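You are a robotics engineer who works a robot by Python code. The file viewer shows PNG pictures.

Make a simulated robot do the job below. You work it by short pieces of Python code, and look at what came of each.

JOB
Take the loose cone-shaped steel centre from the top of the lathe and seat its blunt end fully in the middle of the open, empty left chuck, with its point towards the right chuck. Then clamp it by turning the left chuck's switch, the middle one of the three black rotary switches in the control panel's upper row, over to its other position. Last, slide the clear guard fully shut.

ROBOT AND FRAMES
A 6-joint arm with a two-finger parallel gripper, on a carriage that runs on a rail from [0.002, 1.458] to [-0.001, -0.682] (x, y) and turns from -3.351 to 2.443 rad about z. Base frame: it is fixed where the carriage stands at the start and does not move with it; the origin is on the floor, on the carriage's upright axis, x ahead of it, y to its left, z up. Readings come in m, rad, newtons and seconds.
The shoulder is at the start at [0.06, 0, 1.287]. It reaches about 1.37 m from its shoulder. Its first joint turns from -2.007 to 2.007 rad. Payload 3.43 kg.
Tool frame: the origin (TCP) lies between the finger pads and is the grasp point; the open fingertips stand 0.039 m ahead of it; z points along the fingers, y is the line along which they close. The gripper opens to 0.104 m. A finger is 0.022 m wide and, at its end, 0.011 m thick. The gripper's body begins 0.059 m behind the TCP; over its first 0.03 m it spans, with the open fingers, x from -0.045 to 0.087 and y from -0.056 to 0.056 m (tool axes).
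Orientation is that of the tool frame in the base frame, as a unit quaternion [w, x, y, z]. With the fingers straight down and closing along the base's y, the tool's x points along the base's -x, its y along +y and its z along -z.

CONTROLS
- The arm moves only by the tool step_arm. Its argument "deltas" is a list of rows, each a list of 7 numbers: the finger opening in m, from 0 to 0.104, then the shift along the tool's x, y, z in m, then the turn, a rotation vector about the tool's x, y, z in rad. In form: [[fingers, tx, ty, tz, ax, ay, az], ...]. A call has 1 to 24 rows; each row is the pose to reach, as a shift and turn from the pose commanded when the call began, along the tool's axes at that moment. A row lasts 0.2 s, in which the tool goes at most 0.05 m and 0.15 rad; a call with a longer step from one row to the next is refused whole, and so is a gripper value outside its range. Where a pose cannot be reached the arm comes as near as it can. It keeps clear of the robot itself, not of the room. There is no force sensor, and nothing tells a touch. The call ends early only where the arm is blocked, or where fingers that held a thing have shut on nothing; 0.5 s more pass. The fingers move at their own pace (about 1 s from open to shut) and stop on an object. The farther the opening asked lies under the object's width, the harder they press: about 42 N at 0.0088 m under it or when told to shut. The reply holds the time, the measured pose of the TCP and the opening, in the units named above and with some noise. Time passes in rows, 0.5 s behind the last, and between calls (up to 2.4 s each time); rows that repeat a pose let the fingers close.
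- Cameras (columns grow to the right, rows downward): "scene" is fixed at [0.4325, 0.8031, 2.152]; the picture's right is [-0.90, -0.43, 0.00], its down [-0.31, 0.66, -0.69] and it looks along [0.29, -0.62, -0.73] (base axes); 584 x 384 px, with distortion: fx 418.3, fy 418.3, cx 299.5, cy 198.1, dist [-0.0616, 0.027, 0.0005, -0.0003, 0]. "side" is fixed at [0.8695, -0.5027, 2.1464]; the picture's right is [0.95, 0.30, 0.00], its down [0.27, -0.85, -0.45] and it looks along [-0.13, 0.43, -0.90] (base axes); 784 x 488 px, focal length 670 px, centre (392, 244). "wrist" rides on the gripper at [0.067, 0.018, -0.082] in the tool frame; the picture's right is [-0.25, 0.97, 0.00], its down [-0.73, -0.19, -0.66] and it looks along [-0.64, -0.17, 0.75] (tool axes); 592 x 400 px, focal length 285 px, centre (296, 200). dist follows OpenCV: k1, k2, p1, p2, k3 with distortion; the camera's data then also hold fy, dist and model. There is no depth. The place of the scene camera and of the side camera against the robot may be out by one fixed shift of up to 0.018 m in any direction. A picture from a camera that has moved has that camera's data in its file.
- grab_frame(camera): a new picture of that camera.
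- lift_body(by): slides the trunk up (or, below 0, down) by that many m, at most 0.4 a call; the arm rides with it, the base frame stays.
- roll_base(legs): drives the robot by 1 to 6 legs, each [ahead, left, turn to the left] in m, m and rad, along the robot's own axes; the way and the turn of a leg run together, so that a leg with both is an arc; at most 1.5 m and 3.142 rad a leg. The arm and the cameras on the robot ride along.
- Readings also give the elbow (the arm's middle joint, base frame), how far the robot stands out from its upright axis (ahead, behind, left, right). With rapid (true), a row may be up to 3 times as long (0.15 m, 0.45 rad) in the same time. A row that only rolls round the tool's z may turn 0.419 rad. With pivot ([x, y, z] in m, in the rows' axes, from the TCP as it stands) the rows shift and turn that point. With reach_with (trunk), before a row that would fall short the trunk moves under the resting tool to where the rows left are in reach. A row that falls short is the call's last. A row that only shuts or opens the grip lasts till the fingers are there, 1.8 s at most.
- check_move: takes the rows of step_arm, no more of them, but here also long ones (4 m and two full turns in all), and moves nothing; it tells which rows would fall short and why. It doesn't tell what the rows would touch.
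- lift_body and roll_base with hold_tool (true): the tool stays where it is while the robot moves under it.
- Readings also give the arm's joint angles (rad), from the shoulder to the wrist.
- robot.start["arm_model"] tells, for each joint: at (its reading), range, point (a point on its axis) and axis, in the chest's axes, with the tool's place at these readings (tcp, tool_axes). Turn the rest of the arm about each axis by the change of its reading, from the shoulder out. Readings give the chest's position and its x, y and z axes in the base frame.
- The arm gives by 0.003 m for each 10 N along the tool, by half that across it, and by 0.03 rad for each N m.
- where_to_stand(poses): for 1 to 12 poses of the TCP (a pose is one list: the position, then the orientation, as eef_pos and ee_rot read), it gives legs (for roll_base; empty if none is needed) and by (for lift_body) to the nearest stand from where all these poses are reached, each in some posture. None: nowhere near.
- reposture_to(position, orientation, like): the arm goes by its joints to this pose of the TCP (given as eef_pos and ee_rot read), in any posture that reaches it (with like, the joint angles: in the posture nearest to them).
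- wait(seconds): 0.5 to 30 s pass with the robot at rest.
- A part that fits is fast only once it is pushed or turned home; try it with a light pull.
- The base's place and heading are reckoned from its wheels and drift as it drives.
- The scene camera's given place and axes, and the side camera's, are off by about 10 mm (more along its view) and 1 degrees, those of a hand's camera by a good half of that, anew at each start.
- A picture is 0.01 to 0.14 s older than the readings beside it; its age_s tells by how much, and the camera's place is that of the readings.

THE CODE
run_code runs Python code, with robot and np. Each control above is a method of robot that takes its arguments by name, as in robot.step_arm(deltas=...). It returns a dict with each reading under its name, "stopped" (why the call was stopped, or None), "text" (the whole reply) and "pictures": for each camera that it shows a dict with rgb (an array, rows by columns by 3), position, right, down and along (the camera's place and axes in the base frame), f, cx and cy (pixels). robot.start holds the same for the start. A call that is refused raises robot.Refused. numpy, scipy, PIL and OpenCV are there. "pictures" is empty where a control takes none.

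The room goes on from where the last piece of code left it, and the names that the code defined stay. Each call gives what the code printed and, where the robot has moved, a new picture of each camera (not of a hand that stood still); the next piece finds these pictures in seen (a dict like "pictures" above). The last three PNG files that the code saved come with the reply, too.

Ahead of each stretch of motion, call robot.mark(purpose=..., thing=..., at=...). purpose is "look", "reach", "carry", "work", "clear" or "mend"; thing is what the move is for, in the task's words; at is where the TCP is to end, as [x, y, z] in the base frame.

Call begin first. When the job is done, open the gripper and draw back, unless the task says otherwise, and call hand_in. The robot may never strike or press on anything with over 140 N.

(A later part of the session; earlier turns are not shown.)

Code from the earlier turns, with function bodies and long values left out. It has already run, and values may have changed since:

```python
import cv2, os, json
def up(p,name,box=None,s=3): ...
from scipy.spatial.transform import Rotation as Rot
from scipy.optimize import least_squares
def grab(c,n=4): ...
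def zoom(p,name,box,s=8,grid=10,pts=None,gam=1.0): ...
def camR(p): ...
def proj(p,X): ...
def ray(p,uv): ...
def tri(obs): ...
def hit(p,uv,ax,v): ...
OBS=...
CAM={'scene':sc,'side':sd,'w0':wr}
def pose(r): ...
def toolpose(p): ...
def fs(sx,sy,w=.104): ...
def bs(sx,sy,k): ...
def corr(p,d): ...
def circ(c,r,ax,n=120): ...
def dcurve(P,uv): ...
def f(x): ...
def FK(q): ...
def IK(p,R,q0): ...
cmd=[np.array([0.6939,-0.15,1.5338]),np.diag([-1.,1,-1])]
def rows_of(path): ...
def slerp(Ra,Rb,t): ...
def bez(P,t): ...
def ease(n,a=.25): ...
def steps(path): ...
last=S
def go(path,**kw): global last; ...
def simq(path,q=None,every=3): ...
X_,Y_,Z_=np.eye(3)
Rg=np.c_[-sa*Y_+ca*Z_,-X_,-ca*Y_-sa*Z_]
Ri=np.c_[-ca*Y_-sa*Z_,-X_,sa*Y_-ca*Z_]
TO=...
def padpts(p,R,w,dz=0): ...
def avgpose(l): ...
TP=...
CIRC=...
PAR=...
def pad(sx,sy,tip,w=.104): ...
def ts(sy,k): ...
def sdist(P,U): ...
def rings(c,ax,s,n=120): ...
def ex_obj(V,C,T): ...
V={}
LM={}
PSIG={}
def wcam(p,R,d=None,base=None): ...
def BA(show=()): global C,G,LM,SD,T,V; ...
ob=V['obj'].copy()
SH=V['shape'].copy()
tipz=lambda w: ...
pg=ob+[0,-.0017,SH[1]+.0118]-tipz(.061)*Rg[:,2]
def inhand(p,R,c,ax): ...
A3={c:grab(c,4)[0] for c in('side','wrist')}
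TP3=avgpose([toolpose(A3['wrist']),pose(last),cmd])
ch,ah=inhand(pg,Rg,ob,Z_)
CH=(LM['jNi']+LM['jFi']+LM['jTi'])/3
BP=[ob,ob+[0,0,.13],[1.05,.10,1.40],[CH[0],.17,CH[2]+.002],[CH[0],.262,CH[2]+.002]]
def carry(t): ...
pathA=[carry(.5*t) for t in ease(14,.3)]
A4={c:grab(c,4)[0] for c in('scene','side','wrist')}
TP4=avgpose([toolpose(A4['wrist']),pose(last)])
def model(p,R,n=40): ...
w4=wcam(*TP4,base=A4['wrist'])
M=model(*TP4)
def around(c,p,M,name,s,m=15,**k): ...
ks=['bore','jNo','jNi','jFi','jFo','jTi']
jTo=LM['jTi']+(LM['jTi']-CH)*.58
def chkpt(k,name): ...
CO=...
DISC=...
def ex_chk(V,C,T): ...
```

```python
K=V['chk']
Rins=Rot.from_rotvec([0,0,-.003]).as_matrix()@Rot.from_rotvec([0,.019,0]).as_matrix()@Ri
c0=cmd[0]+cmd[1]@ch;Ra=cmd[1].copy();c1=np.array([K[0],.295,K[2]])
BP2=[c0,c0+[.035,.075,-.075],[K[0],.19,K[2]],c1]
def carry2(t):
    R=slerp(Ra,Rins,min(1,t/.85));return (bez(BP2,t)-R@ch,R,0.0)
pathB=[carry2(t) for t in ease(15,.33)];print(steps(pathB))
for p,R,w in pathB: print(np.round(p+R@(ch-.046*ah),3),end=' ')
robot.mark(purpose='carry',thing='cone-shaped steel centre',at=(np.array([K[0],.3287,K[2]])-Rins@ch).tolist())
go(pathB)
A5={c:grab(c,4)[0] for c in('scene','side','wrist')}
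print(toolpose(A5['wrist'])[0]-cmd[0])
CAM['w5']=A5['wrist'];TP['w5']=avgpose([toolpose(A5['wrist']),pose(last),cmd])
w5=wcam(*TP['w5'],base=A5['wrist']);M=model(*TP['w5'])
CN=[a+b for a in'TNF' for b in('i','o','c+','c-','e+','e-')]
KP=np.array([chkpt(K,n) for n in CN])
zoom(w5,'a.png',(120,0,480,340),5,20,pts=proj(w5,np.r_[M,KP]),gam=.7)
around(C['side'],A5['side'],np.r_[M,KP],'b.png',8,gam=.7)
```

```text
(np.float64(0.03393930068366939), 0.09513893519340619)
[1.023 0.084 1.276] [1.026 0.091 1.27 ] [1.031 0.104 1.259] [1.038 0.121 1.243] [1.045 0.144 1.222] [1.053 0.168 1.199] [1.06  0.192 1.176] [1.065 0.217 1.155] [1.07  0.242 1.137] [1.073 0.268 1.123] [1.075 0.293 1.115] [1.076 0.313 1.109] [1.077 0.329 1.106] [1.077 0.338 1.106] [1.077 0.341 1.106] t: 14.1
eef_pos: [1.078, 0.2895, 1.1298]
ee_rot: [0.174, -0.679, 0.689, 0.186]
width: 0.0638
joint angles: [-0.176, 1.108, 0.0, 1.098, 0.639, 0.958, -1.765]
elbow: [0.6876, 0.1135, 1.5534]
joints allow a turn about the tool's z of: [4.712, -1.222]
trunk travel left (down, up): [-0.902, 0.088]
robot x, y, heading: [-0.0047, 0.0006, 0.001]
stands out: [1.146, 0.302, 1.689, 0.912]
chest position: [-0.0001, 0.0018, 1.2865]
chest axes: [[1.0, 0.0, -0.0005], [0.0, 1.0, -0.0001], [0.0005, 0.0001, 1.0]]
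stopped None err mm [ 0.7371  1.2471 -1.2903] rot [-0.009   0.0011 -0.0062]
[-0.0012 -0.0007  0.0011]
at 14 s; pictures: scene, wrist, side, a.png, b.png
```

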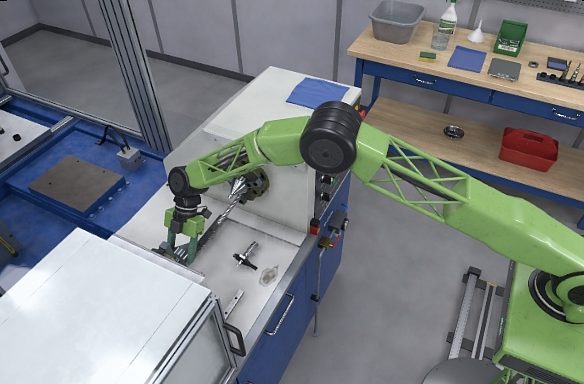

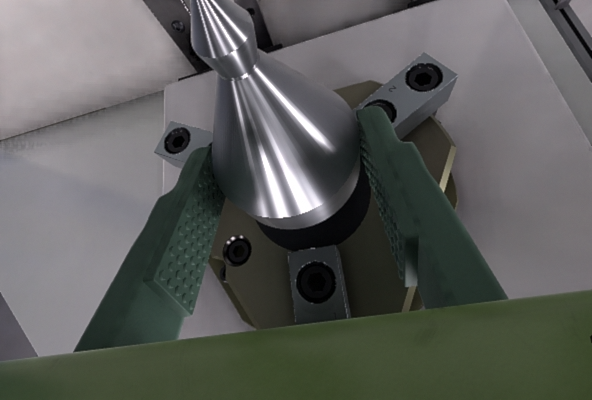

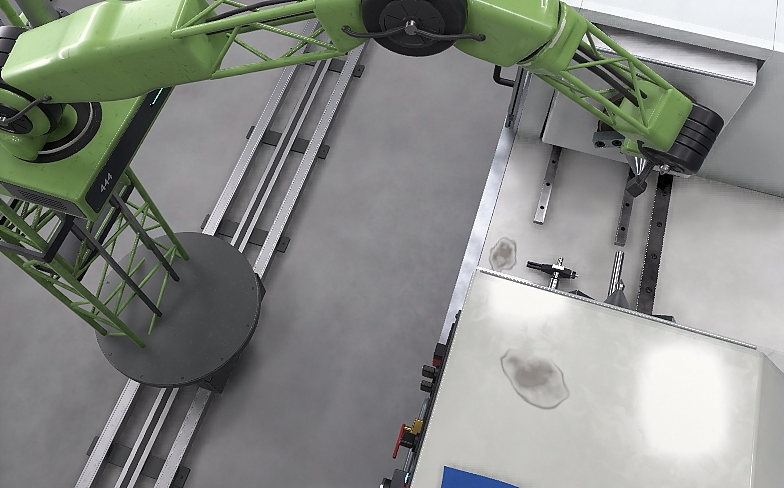

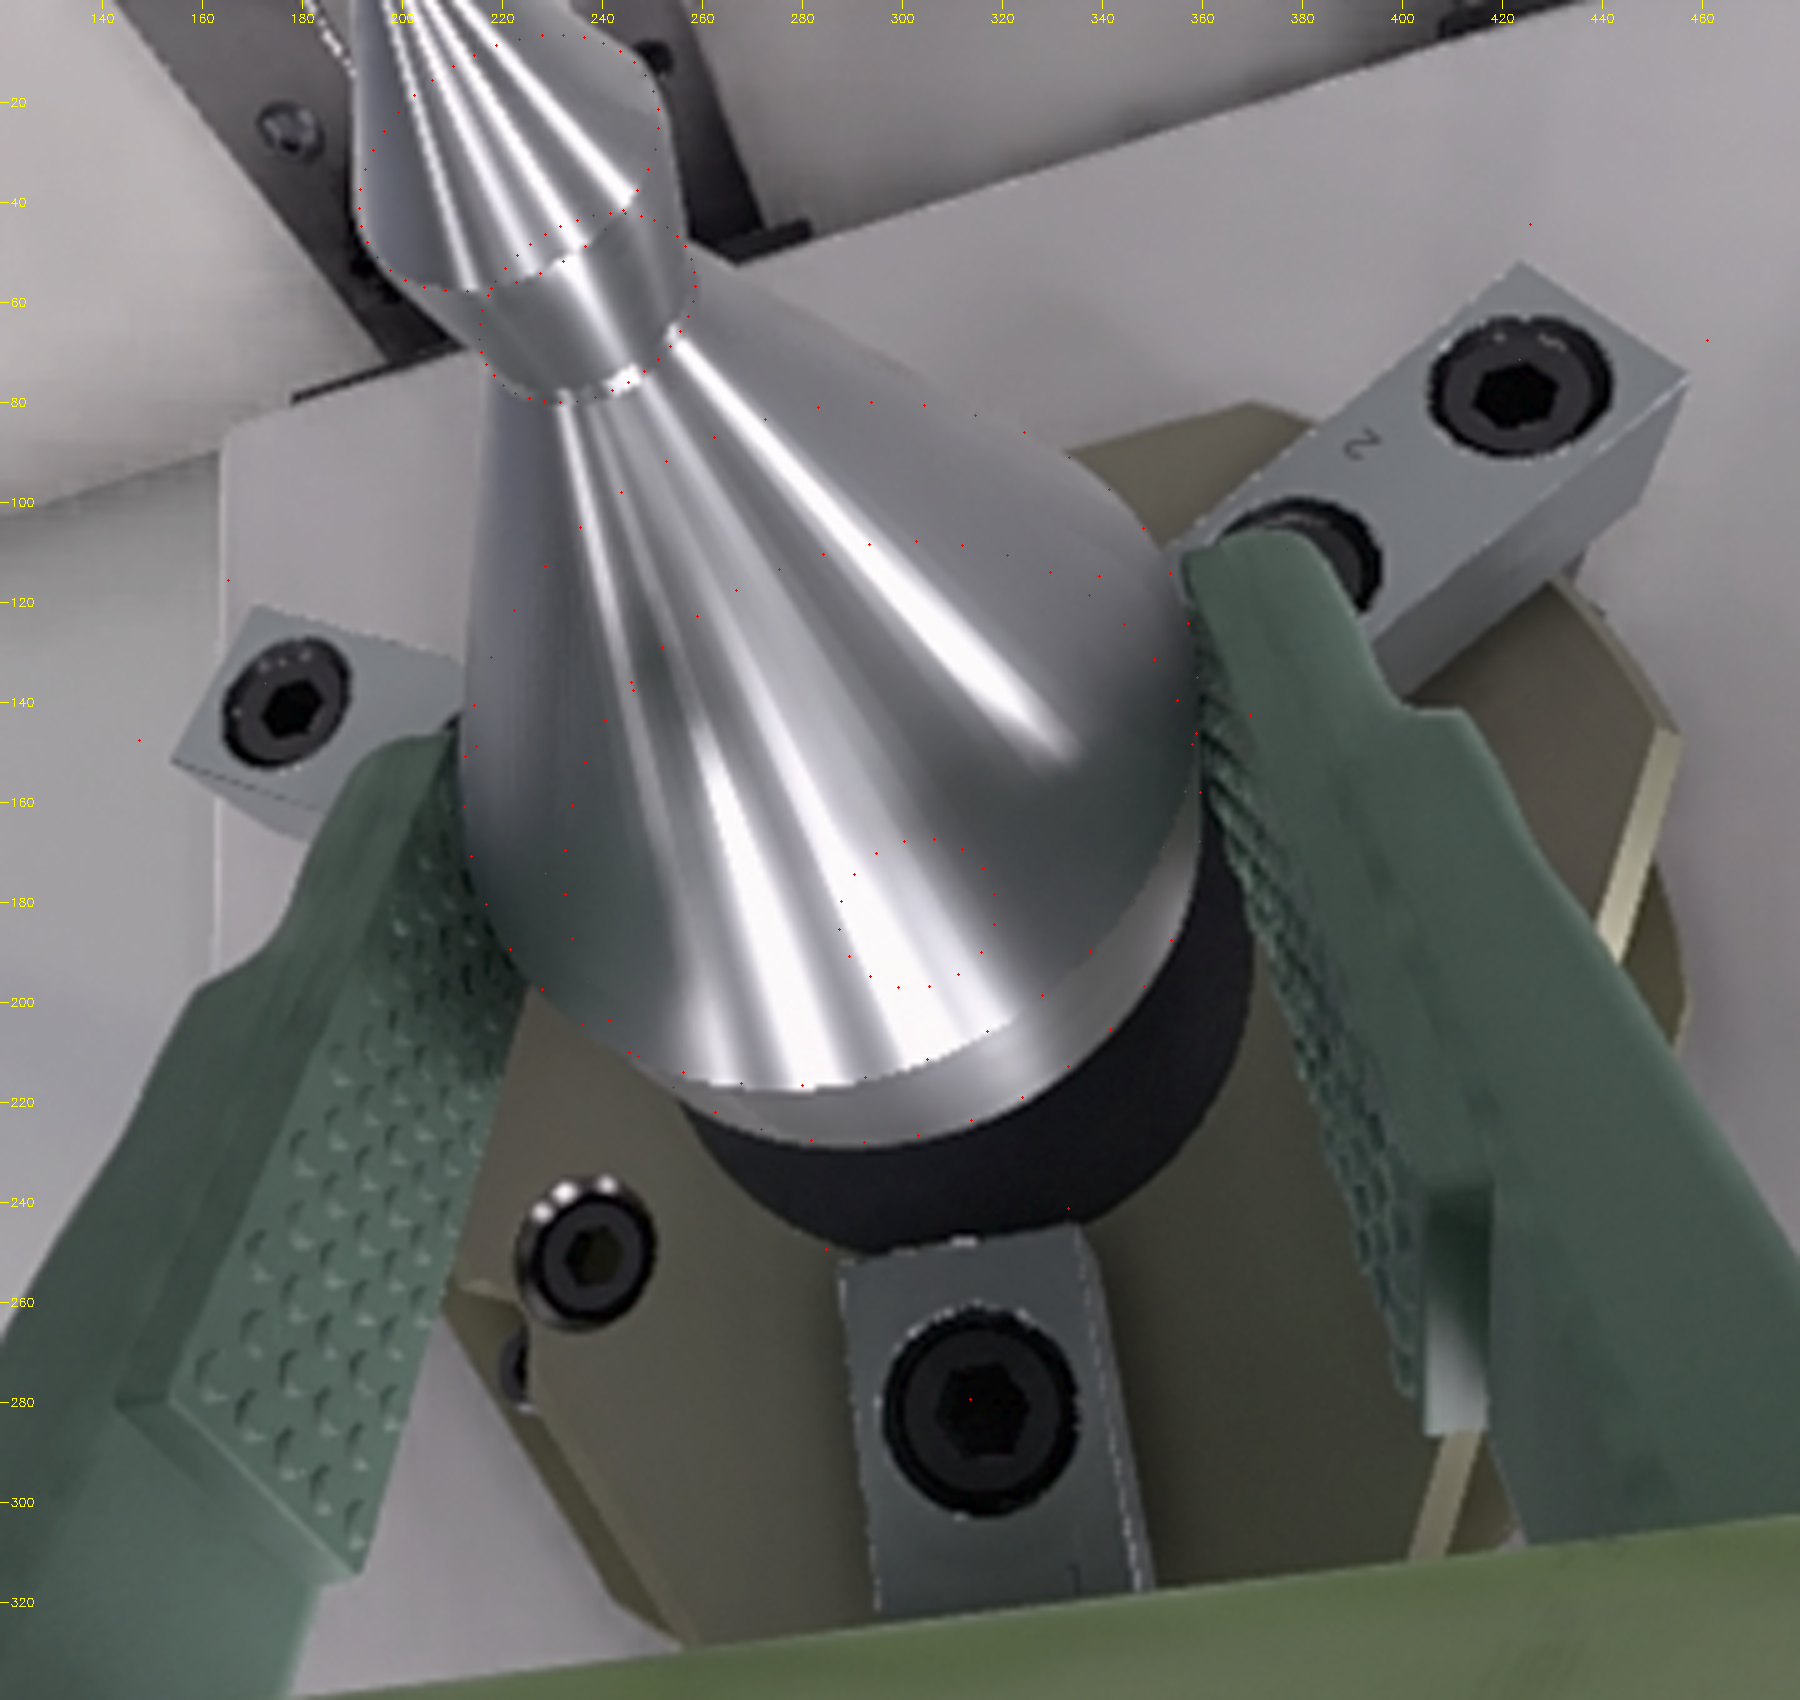

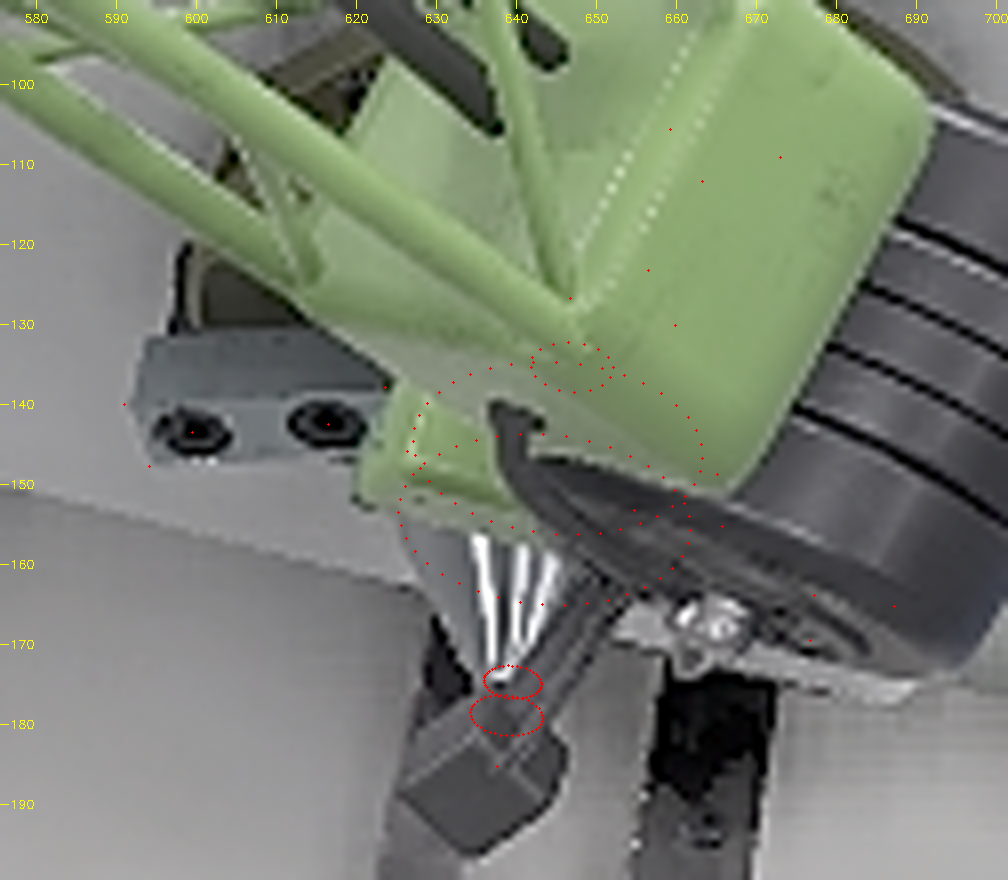

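```python
for i in range(3):
    r=robot.grab_frame(camera='wrist');p,R=toolpose(r['pictures']['wrist']);print(r['text'],p-cmd[0],Rot.from_matrix(R@cmd[1].T).as_rotvec())
B5=grab('wrist',8)[0]
def shift(a,b,box):
    f_=lambda p:cv2.cvtColor(p['rgb'],cv2.COLOR_RGB2GRAY)[box[1]:box[3],box[0]:box[2]].astype(np.float32)
    return cv2.findTransformECC(f_(a),f_(b),np.eye(2,3,dtype=np.float32),cv2.MOTION_TRANSLATION)[1][:,2]
print(shift(A5['wrist'],B5,(400,45,465,105)),shift(A5['wrist'],B5,(280,238,355,310)))
zoom(B5,'a.png',(350,40,470,150),11,gam=.6)
zoom(B5,'b.png',(140,0,270,175),8,gam=.6)
zoom(B5,'c.png',(210,140,380,325),8,gam=.5)
```

```text
taken [-0.0012 -0.0007  0.0011] [-0.0076  0.001  -0.004 ]
taken [-0.0012 -0.0007  0.0011] [-0.0076  0.001  -0.004 ]
taken [-0.0012 -0.0007  0.0011] [-0.0076  0.001  -0.004 ]
[ 0.0037 -0.0009] [0.0066 0.003 ]
at 14 s; pictures: a.png, b.png, c.png
```

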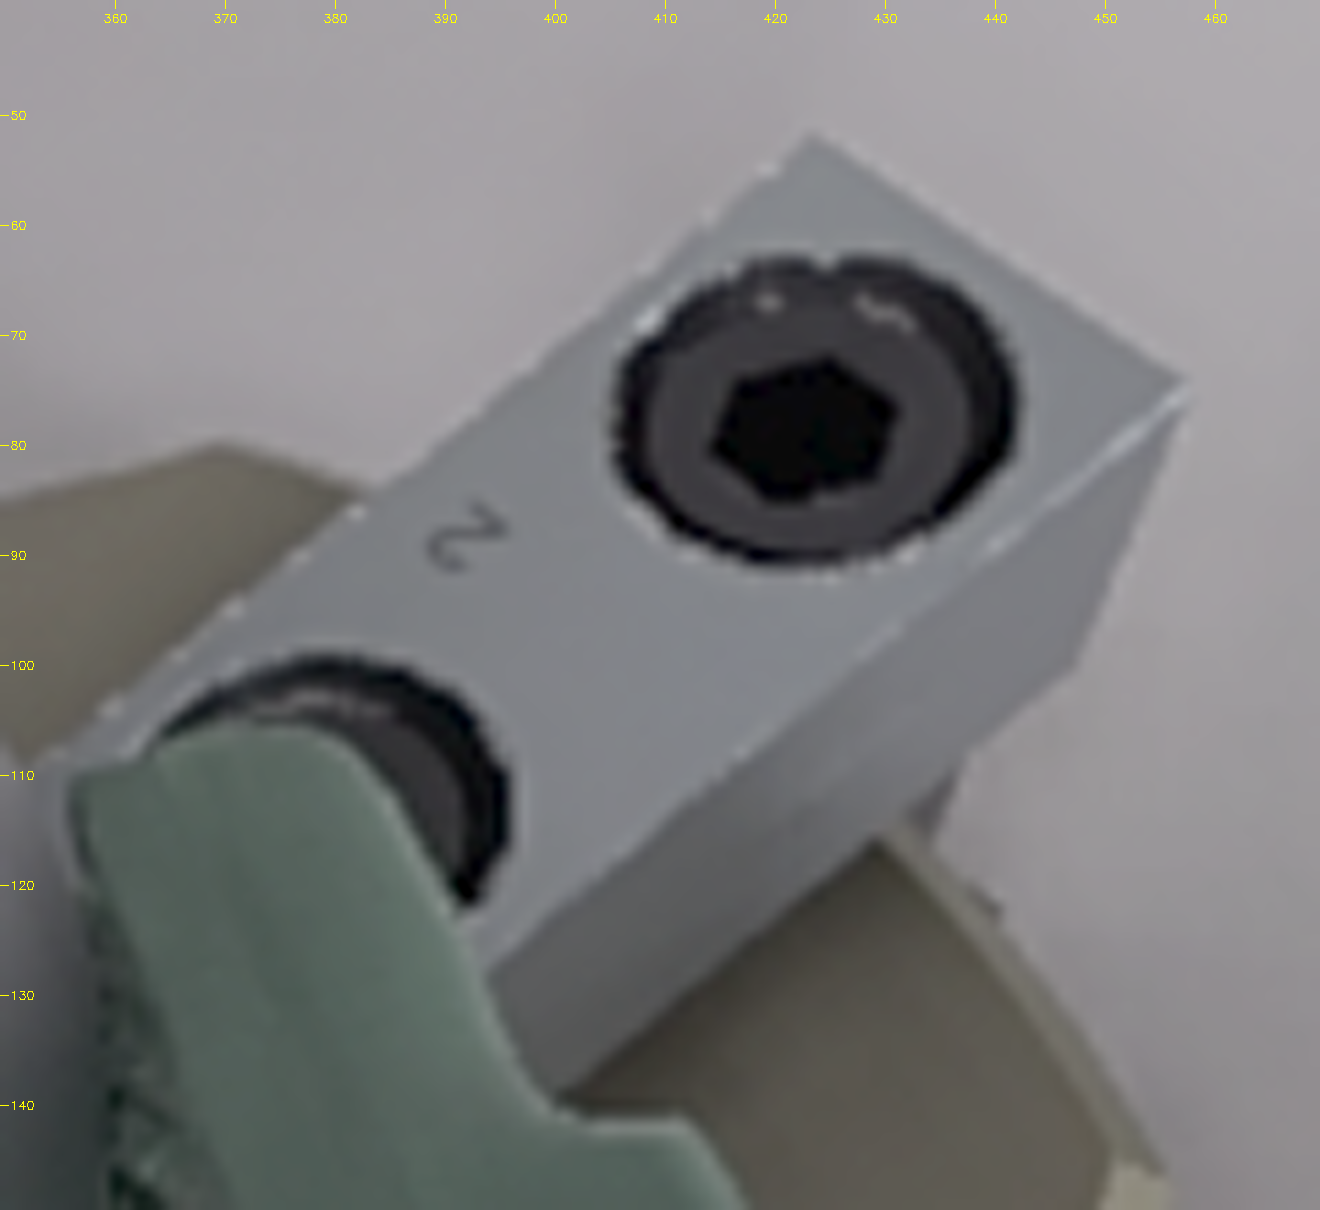

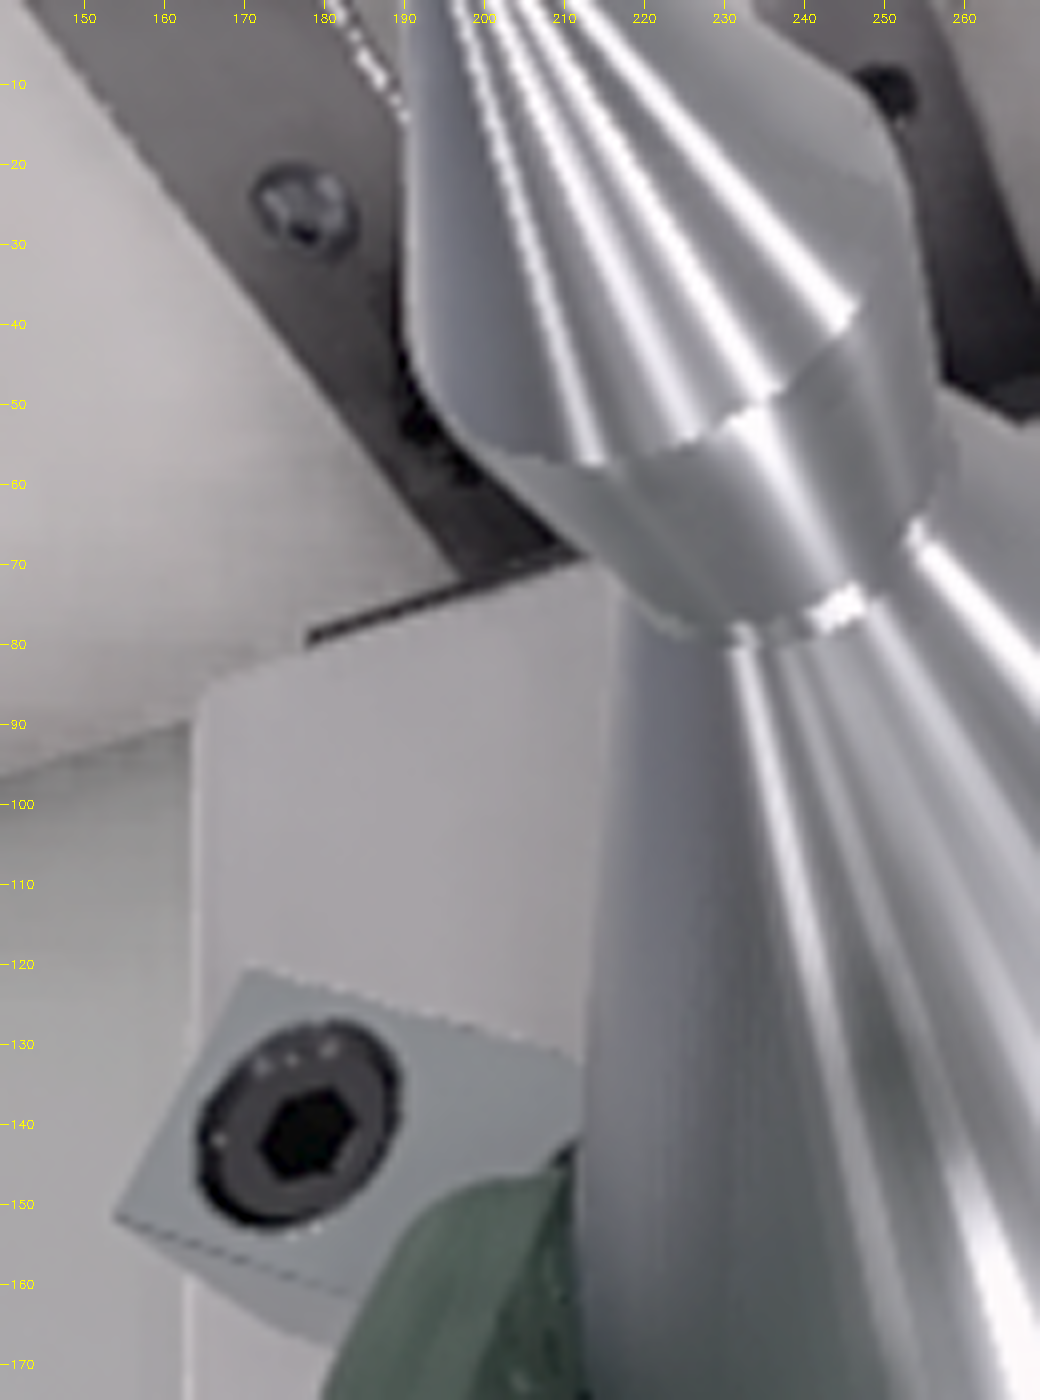

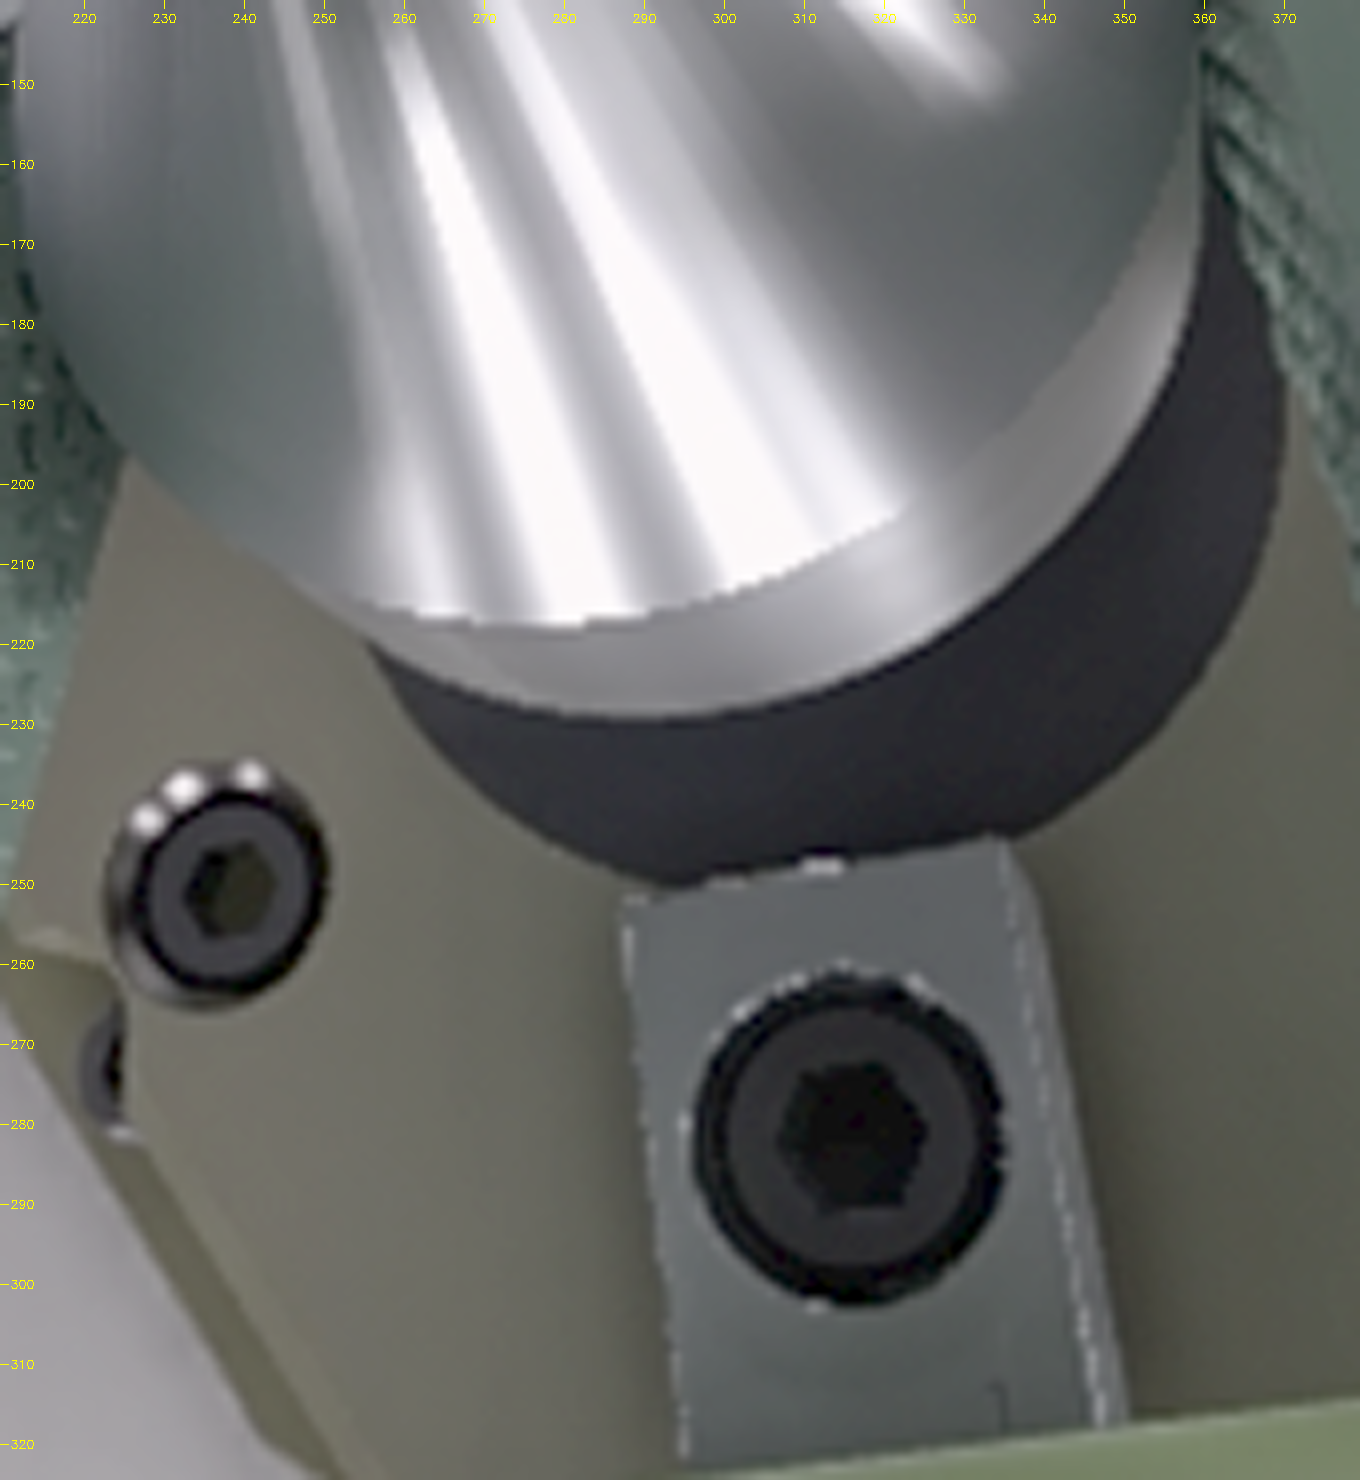

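```python
from scipy.ndimage import map_coordinates,gaussian_filter1d
def snap(p,P,rng=2.5,thr=6):
    g=cv2.cvtColor(p['rgb'],cv2.COLOR_RGB2GRAY).astype(float);t=np.roll(P,-1,0)-np.roll(P,1,0);t/=np.linalg.norm(t,axis=1)[:,None];nn=np.c_[t[:,1],-t[:,0]];s=np.arange(-rng,rng+.01,.1);out=[]
    for q,n,tt in zip(P,nn,t):
        if not(3<q[0]<g.shape[1]-4 and 3<q[1]<g.shape[0]-4): continue
        pr=np.mean([map_coordinates(g,[q[1]+s*n[1]+k*tt[1],q[0]+s*n[0]+k*tt[0]],order=1) for k in(-1,0,1)],0);d=np.abs(gaussian_filter1d(pr,5,order=1,mode='nearest'))*10;i=d.argmax()
        if d[i]>thr and 5<i<len(s)-6: out.append(q+s[i]*n)
    return np.array(out).reshape(-1,2)
def held_edges(p,c,a,sh):
    w=wcam(np.zeros(3),np.eye(3));Rr=rings(c,a,sh,72);E={k:snap(p,proj(w,v)) for k,v in Rr.items()}
    e=E['top'];E['top']=e[(e[:,1]>198)&((e[:,0]<246)|(e[:,0]>256))|((e[:,0]>330)&(e[:,1]>170))|((e[:,0]>340)&(e[:,1]<112))]
    e=E['bot'];E['bot']=e[(e[:,1]>220)|((e[:,0]>320)&(e[:,1]>168))]
    e=E['bulb'];E['bulb']=e[(e[:,1]>42)&(e[:,0]<200)|((e[:,0]>205)&(e[:,1]+.6*e[:,0]>172))|((e[:,0]>245)&(e[:,1]<20))]
    e=E['neck'];E['neck']=e[(e[:,1]+.45*e[:,0]>176)]
    return E
HE=[held_edges(p,ch,ah,SH) for p in(A3['wrist'],A4['wrist'],B5)]
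print([{k:len(v) for k,v in E.items()} for E in HE])
PAR['held']=(np.r_[ch,0,0],[.002,.0003,.002,.03,.02])
def heldpose(h):
    a=ah+h[3]*np.array([.5,0,.866])+h[4]*Y_;return h[:3],a/np.linalg.norm(a)
def ex_held(V,C,T):
    w=wcam(np.zeros(3),np.eye(3),V['wrist']);Rr=rings(*heldpose(V['held']),V['shape'])
    return np.concatenate([sdist(proj(w,Rr[k]),v)/.7 for E in HE[2:] for k,v in E.items() if len(v) and k!='neck'])
for k in('top','bot','bulb'): CIRC[k]['w3']=HE[0][k][::2]
for k,uv in{'Ne+':(423.3,51.5),'Ne-':(457.8,73.8),'Ne-b':(447.3,100.3),'Fe-':(170,120.3),'Fe+':(153.3,151.6),'Tc+':(335.2,243.8),'Tc-':(287,251.6)}.items(): CO.setdefault(k,{})['w5']=uv
CO['Ne+']['w4']=(360.3,265.3);CO['Ne-']['w4']=(369.3,273);CO['Fe-']['w4']=(268.5,278.2);CO['Fe+']['w4']=(260,287.5)
DISC['w5']=[(256.5,221.5),(262,231),(272,241),(285,248),(291,250),(345,240),(356,229.5),(364,217),(369,202),(370.2,191),(368.5,178)]
SCR={('No','w5'):[(405.1,78),(408,86),(415,90.3),(423,91.2),(432,88.8),(440,82),(442.2,75),(439,67),(430,62.8),(420,62.8),(412,66.3),(406.5,72)],
('Ni','w5'):[(366,104.3),(372,100.6),(380,98.9),(389,101.3),(394.5,107),(396,113),(394,120.5)],
('Fo','w5'):[(164.1,143),(166,150),(173,153.5),(182,150.3),(188,143),(189.7,135),(186,128.5),(180,127),(172,129.8),(166,136.5)],
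('Ti','w5'):[(296,282),(300,294.5),(307,300.5),(317,303),(328,298.5),(334,290),(335.2,280),(331,269.5),(315.5,261),(304,265.6),(298,273)]}
def ex_scr(V,C,T):
    k=V['chk'];return np.concatenate([sdist(proj(C[c],circ(chkpt(k,n),k[11],[-np.sin(k[3]),np.cos(k[3]),0],48)),np.array(l))/.6 for (n,c),l in SCR.items()])
OBS['g3']['w5']=(250,11)
OBS['b3']={'w5':(177.4,25.7),'w4':(274.8,250.3),'w0':(515.2,141.2),'side':(663.2,192.6)}
TP['w5']=avgpose([toolpose(A5['wrist']),pose(last)]);PSIG['w5']=[.001]*3+[.0015]*3
EX=[ex_obj,ex_chk,ex_held,ex_scr];BA(('rtip','h1','h3','g2','g3'))
def rel(p,R,c,a):
    K=V['chk'];Rz=Rot.from_rotvec([0,0,K[3]]).as_matrix();b=chkpt(K,'bore');cw=p+R@c;aw=R@a
    for n,d in(('rim',0),('shoulder',V['shape'][1]),('spigot end',-.045)): print(n,'mm',1e3*Rz.T@(cw+d*aw-b))
    print('axis',Rz.T@aw)
rel(*T['w5'],*heldpose(V['held']));print(T['w5'][0]-cmd[0],Rot.from_matrix(T['w5'][1]@cmd[1].T).as_rotvec())
print(np.round(ex_held(V,C,T)*.7,1),np.round(ex_scr(V,C,T)*.6,1),np.round(ex_chk(V,C,T),1))
```

```text
[{'top': 14, 'bot': 15, 'bulb': 32, 'neck': 16}, {'top': 20, 'bot': 21, 'bulb': 37, 'neck': 20}, {'top': 15, 'bot': 23, 'bulb': 34, 'neck': 15}]
cost 74.2526646609699 544
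scene [ 0.0055  0.0143  0.0174  0.003  -0.013  -0.0074] +- 
side [-0.012  -0.0009  0.0124 -0.0006 -0.0106  0.0001] +- 
wrist [ 0.0034  0.0006  0.0033 -0.0018  0.0012  0.0011] +- [0.0002 0.0003 0.0003 0.0012 0.0011 0.0012]
g [ 0.0104 -0.0293  0.0059  0.0143 -0.048   0.0149  0.0564 -0.1037 -0.0792
  0.3654  0.0241  0.047  -0.0925 -0.0681] +- 
obj [ 0.9345 -0.15    1.3036] +- [0.0003 0.0003 0.0004]
shape [ 0.0316 -0.021   0.0078  0.0549  0.0062  0.0457] +- [0.0001 0.0003 0.     0.0002 0.0003 0.0004]
chk [ 1.0766  0.3283  1.1058 -0.0012  0.0201  0.0536  0.0853  0.0377  0.0118
  0.0974  0.0219  0.0092  0.0363] +- [0.0006 0.0008 0.0009 0.0022 0.0018 0.0002 0.0003 0.0003 0.0002 0.0004
 0.0003 0.0001 0.0002]
held [ 0.0073 -0.      0.0243 -0.0032  0.0037] +- [0.0003 0.0001 0.0004 0.0039 0.0023]
Tw0 [ 0.0001  0.      0.     -0.0002  0.0006  0.0004] +- 
Tw1 [-0.0001  0.0001  0.0004  0.0003  0.0005 -0.0002] +- 
Tw2 [ 0.0005  0.0001 -0.0002  0.0005 -0.0006  0.0003] +- 
Tw3 [-0.0002  0.0001 -0.0001 -0.0004  0.0003 -0.0001] +- 
Tw4 [-0.0001 -0.      0.      0.0005 -0.0005 -0.0001] +- 
Tw5 [ 0.0001 -0.0017 -0.0009  0.0001  0.0002 -0.0002] +- 
rtip [1.0755 0.0365 1.1079] [0.001  0.0009 0.0017] {'scene': (-0.3, -0.1), 'w0': (0.4, 0.1), 'side': (-0.3, 0.3)}
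h1 [0.9349 0.2573 0.9031] [0.001  0.0013 0.0024] {'scene': (0.0, 0.0), 'side': (0.0, -0.1), 'w0': (-0.1, -0.0)}
h3 [0.9354 0.3784 0.9012] [0.001  0.002  0.0031] {'side': (0.0, 0.1), 'w0': (0.0, -0.0), 'w4': (0.1, 0.0)}
g2 [1.1054 0.318  0.9016] [0.0018 0.0026 0.0041] {'side': (0.0, -0.1), 'w0': (-0.1, -0.0)}
g3 [1.1051 0.3779 0.9019] [0.0011 0.0024 0.0035] {'side': (-0.2, 0.0), 'w0': (-0.1, -0.0), 'w4': (0.1, -0.1), 'w5': (-0.1, 0.1)}
rim mm [  0.1651 -57.6351  -0.5446]
shoulder mm [  0.3921 -36.6384  -0.7867]
spigot end mm [  0.6515 -12.6407  -1.0635]
axis [-0.0108 -0.9999  0.0115]
[-0.0001 -0.0014 -0.001 ] [-0.0082  0.0012 -0.0053]
[ 0.  -0.1  0.1 -0.  -0.6 -0.2 -0.3 -0.3 -0.4 -0.3 -0.3 -0.3 -0.1 -0.1
  0.   0.1  0.4  0.2  0.2  0.1 -0.   0.   0.1 -0.1  0.1  0.1  0.1  0.2
  0.   0.1  0.   0.1  0.1  0.1  0.3  0.1 -0.  -0.  -0.2 -0.2 -0.1 -0.1
  0.   0.3  0.8  1.4  1.8 -0.7 -0.1 -0.2  0.1  1.8 -0.1 -0.1 -0.  -0.6
 -0.4 -0.4  0.1 -0.1 -0.2  0.1  0.1 -0.1 -0.2  1.   0.4  0.2  0.   0.2
  0.3  0.2] [-0.1  0.5  0.4  0.2 -0.2 -0.4 -0.   0.6  0.2  0.1 -0.1  0.  -0.5 -0.3
  0.1  0.1 -0.1 -0.2  0.2 -0.6 -0.4  0.1 -0.1 -0.3 -0.1  0.2  0.1 -0.1
 -0.4  0.1  0.1 -0.   0.2  0.  -0.  -0.  -0.1  0.5 -0.1  0. ] [ 0.7 -0.3 -0.  -0.3 -0.7 -0.   0.2 -0.2 -0.  -0.8 -0.5  0.4 -0.1 -0.1
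 -0.  -1.7 -0.2  0.4 -0.8 -0.1 -0.3  0.1 -0.1  0.1 -0.2 -0.2  0.   0.1
 -0.2  0.4 -0.8  0.1  0.3  0.3  0.2  1.3  1.  -0.1  0.2  0.3  0.2  0.6
 -0.5  0.4  0.   0.4  0.3  0.   0.4 -0.1  0.2  0.6 -0.3  0.3  0.4 -0.2
  0.   0.  -0.  -0.1  0.4 -0.3  0.6  0.5 -0.4  0.3 -0.1 -0.6  0.5 -0.5
  0.3  0.2 -0.3  0.3 -0.  -0.2  0.6 -0.3 -0.2  0.1  0.6  0.6 -0.  -0.4
 -0.2  0.6  0.7 -0.2 -0.  -0.3 -0.1  0.1 -0.4 -0.4 -0.6  0.8  0.8 -0.4
 -0.4 -0.4  0.2  0.1 -0.7  0.3 -0.1  1.2 -0.2 -0.3 -0.4 -0.7 -0.9 -0.1
 -0.3 -0.1 -0.4  0.1  0.4  0.1  0.1  0.9  0.5 -0.  -0.4 -0.2 -0.4]
at 14 s; pictures: none, as the robot has not moved
```

```python
K=V['chk'];SH=V['shape'];AX=np.array([-np.sin(K[3]),np.cos(K[3]),0]);BORE=chkpt(K,'bore');HV=V['held'].copy()
def corrected(Tact,h,shoulder_y,gain=1,rg=1):
    c,a=heldpose(h);p,R=Tact;aw=R@a;sw=p+R@(c+SH[1]*a)
    dR=Rot.from_rotvec(rg*np.cross(aw,-AX)).as_matrix();tgt=BORE+shoulder_y*AX;d=tgt-sw;d=gain*(d-AX*(d@AX))+AX*(d@AX)
    return sw+d+dR@(cmd[0]-sw),dR@cmd[1]
# mask of what rides with the hand
mask=np.zeros((400,592),np.uint8)
for poly in([(189,0),(233,0),(252,12),(259,48),(338,92),(356,112),(361,160),(356,188),(335,214),(310,228),(285,231),(255,222),(222,198),(210,150),(214,72),(190,48)],
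 [(212,143),(192,147),(175,186),(157,196),(72,352),(180,345),(193,314),(228,195)],[(354,108),(381,102),(400,139),(414,139),(430,178),(512,302),(420,310),(400,284),(356,160)],[(0,357),(592,286),(592,400),(0,400)]): cv2.fillPoly(mask,[np.array(poly)],1)
mask=cv2.dilate(mask,np.ones((7,7),np.uint8))
def free(e): return e[mask[np.round(e[:,1]).astype(int),np.round(e[:,0]).astype(int)]==0] if len(e) else e
def jawloop(j):
    c=[chkpt(K,j+s) for s in('c+','e+','e-','c-')];return np.concatenate([np.linspace(c[i],c[(i+1)%4],16,endpoint=False) for i in range(4)])
def measure(img,Tr,init=None,name='a.png'):
    loops=[circ(chkpt(K,j+s),K[11],AX,40) for j in'TNF' for s in'io']+[jawloop(j) for j in'TNF']
    x=np.zeros(6) if init is None else np.array(init,float);tp=lambda x:(Tr[0]+x[:3],Rot.from_rotvec(x[3:]).as_matrix()@Tr[1])
    for rng,use in((5,6),(3,6),(2,9)):
        w=wcam(*tp(x));E=[free(snap(img,proj(w,L),rng,4)) for L in loops[:use]]
        def f(x):
            w=wcam(*tp(x));r=np.concatenate([sdist(proj(w,L),e)/.6 for L,e in zip(loops,E) if len(e)]);return np.r_[np.sign(r)*np.sqrt(np.log1p(r*r)),x/([.003]*3+[.0012]*3)]
        s=least_squares(f,x,x_scale=.001);x=s.x
    print('chuck fit n',len(s.fun),'rms',np.sqrt(np.mean(s.fun**2)),'offset to reading',x)
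    h=HV.copy();w0_=wcam(np.zeros(3),np.eye(3))
    for it in range(3):
        H=held_edges(img,*heldpose(h),SH)
        def g(h):
            Rr=rings(*heldpose(h),SH);r=np.concatenate([sdist(proj(w0_,Rr[k]),v)/.6 for k,v in H.items() if len(v) and k!='neck']);return np.r_[np.sign(r)*np.sqrt(np.log1p(r*r)),(h-HV)/[.0005,.0002,.0005,.02,.02]]
        s=least_squares(g,h,x_scale=.001);h=s.x
    print('held',h,'was',HV,'n',len(s.fun),'rms',np.sqrt(np.mean(s.fun**2)))
    Ta=tp(x);rel(*Ta,*heldpose(h));c,a=heldpose(h)
    zoom(img,name,(100,0,500,340),4,20,pts=np.r_[proj(wcam(*Ta),np.concatenate(loops)),proj(w0_,np.concatenate(list(rings(c,a,SH,40).values())))],gam=.6)
    return Ta,h,x
Ta,h,x=measure(B5,TP['w5'],V['Tw5'],'b.png')
pn,Rn=corrected(Ta,h,-.026);print(pn-cmd[0])
assert np.abs((pn-cmd[0])[[0,2]]).max()<.002
robot.mark(purpose='carry',thing='cone-shaped steel centre',at=(pn+.026*AX).tolist())
a,Ra=cmd[0].copy(),cmd[1].copy()
go([(bez([a,pn],t),slerp(Ra,Rn,t),0.) for t in(.3,.7,1)])
I6=grab('wrist',4)[0];Tr=avgpose([toolpose(I6),pose(last)]);print(toolpose(I6)[0]-cmd[0])
Ta,h,x=measure(I6,Tr);print(Ta[0]-cmd[0])
```

```text
chuck fit n 239 rms 0.4636192732516706 offset to reading [ 0.0001 -0.0017 -0.0009 -0.0003 -0.0008  0.0005]
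held [ 0.0072 -0.      0.0244 -0.0019  0.0042] was [ 0.0073 -0.      0.0243 -0.0032  0.0037] n 77 rms 0.46254991004184504
rim mm [  0.169  -57.6908  -0.5706]
shoulder mm [  0.3934 -36.6939  -0.7935]
spigot end mm [  0.6499 -12.6959  -1.0482]
axis [-0.0107 -0.9999  0.0106]
[-0.0001  0.0104  0.0005]
t: 15.6
eef_pos: [1.0771, 0.298, 1.1314]
ee_rot: [0.178, -0.681, 0.684, 0.193]
width: 0.0638
joint angles: [-0.183, 1.112, 0.0, 1.091, 0.656, 0.965, -1.772]
elbow: [0.6872, 0.1177, 1.5496]
joints allow a turn about the tool's z of: [4.712, -1.222]
trunk travel left (down, up): [-0.902, 0.088]
robot x, y, heading: [-0.0047, 0.0006, 0.001]
stands out: [1.146, 0.303, 1.689, 0.912]
chest position: [-0.0001, 0.0018, 1.2865]
chest axes: [[1.0, 0.0, -0.0005], [0.0, 1.0, -0.0002], [0.0005, 0.0002, 1.0]]
stopped None err mm [-0.053  -0.6767 -0.2144] rot [-0.0034  0.0026 -0.0064]
[-0.0015 -0.0004  0.0011]
chuck fit n 272 rms 0.48054301497212815 offset to reading [ 0.0004 -0.0006 -0.0018 -0.0005 -0.0012 -0.0003]
held [ 0.0073 -0.      0.0243 -0.0022  0.0044] was [ 0.0073 -0.      0.0243 -0.0032  0.0037] n 76 rms 0.4658744914849114
rim mm [ -0.2601 -46.6091  -0.2388]
shoulder mm [ -0.209  -25.61    -0.1568]
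spigot end mm [-0.1507 -1.6095 -0.0632]
axis [-0.0024 -1.     -0.0039]
[-0.0004 -0.0011 -0.0014]
at 16 s; pictures: scene, wrist, side, b.png, a.png
```

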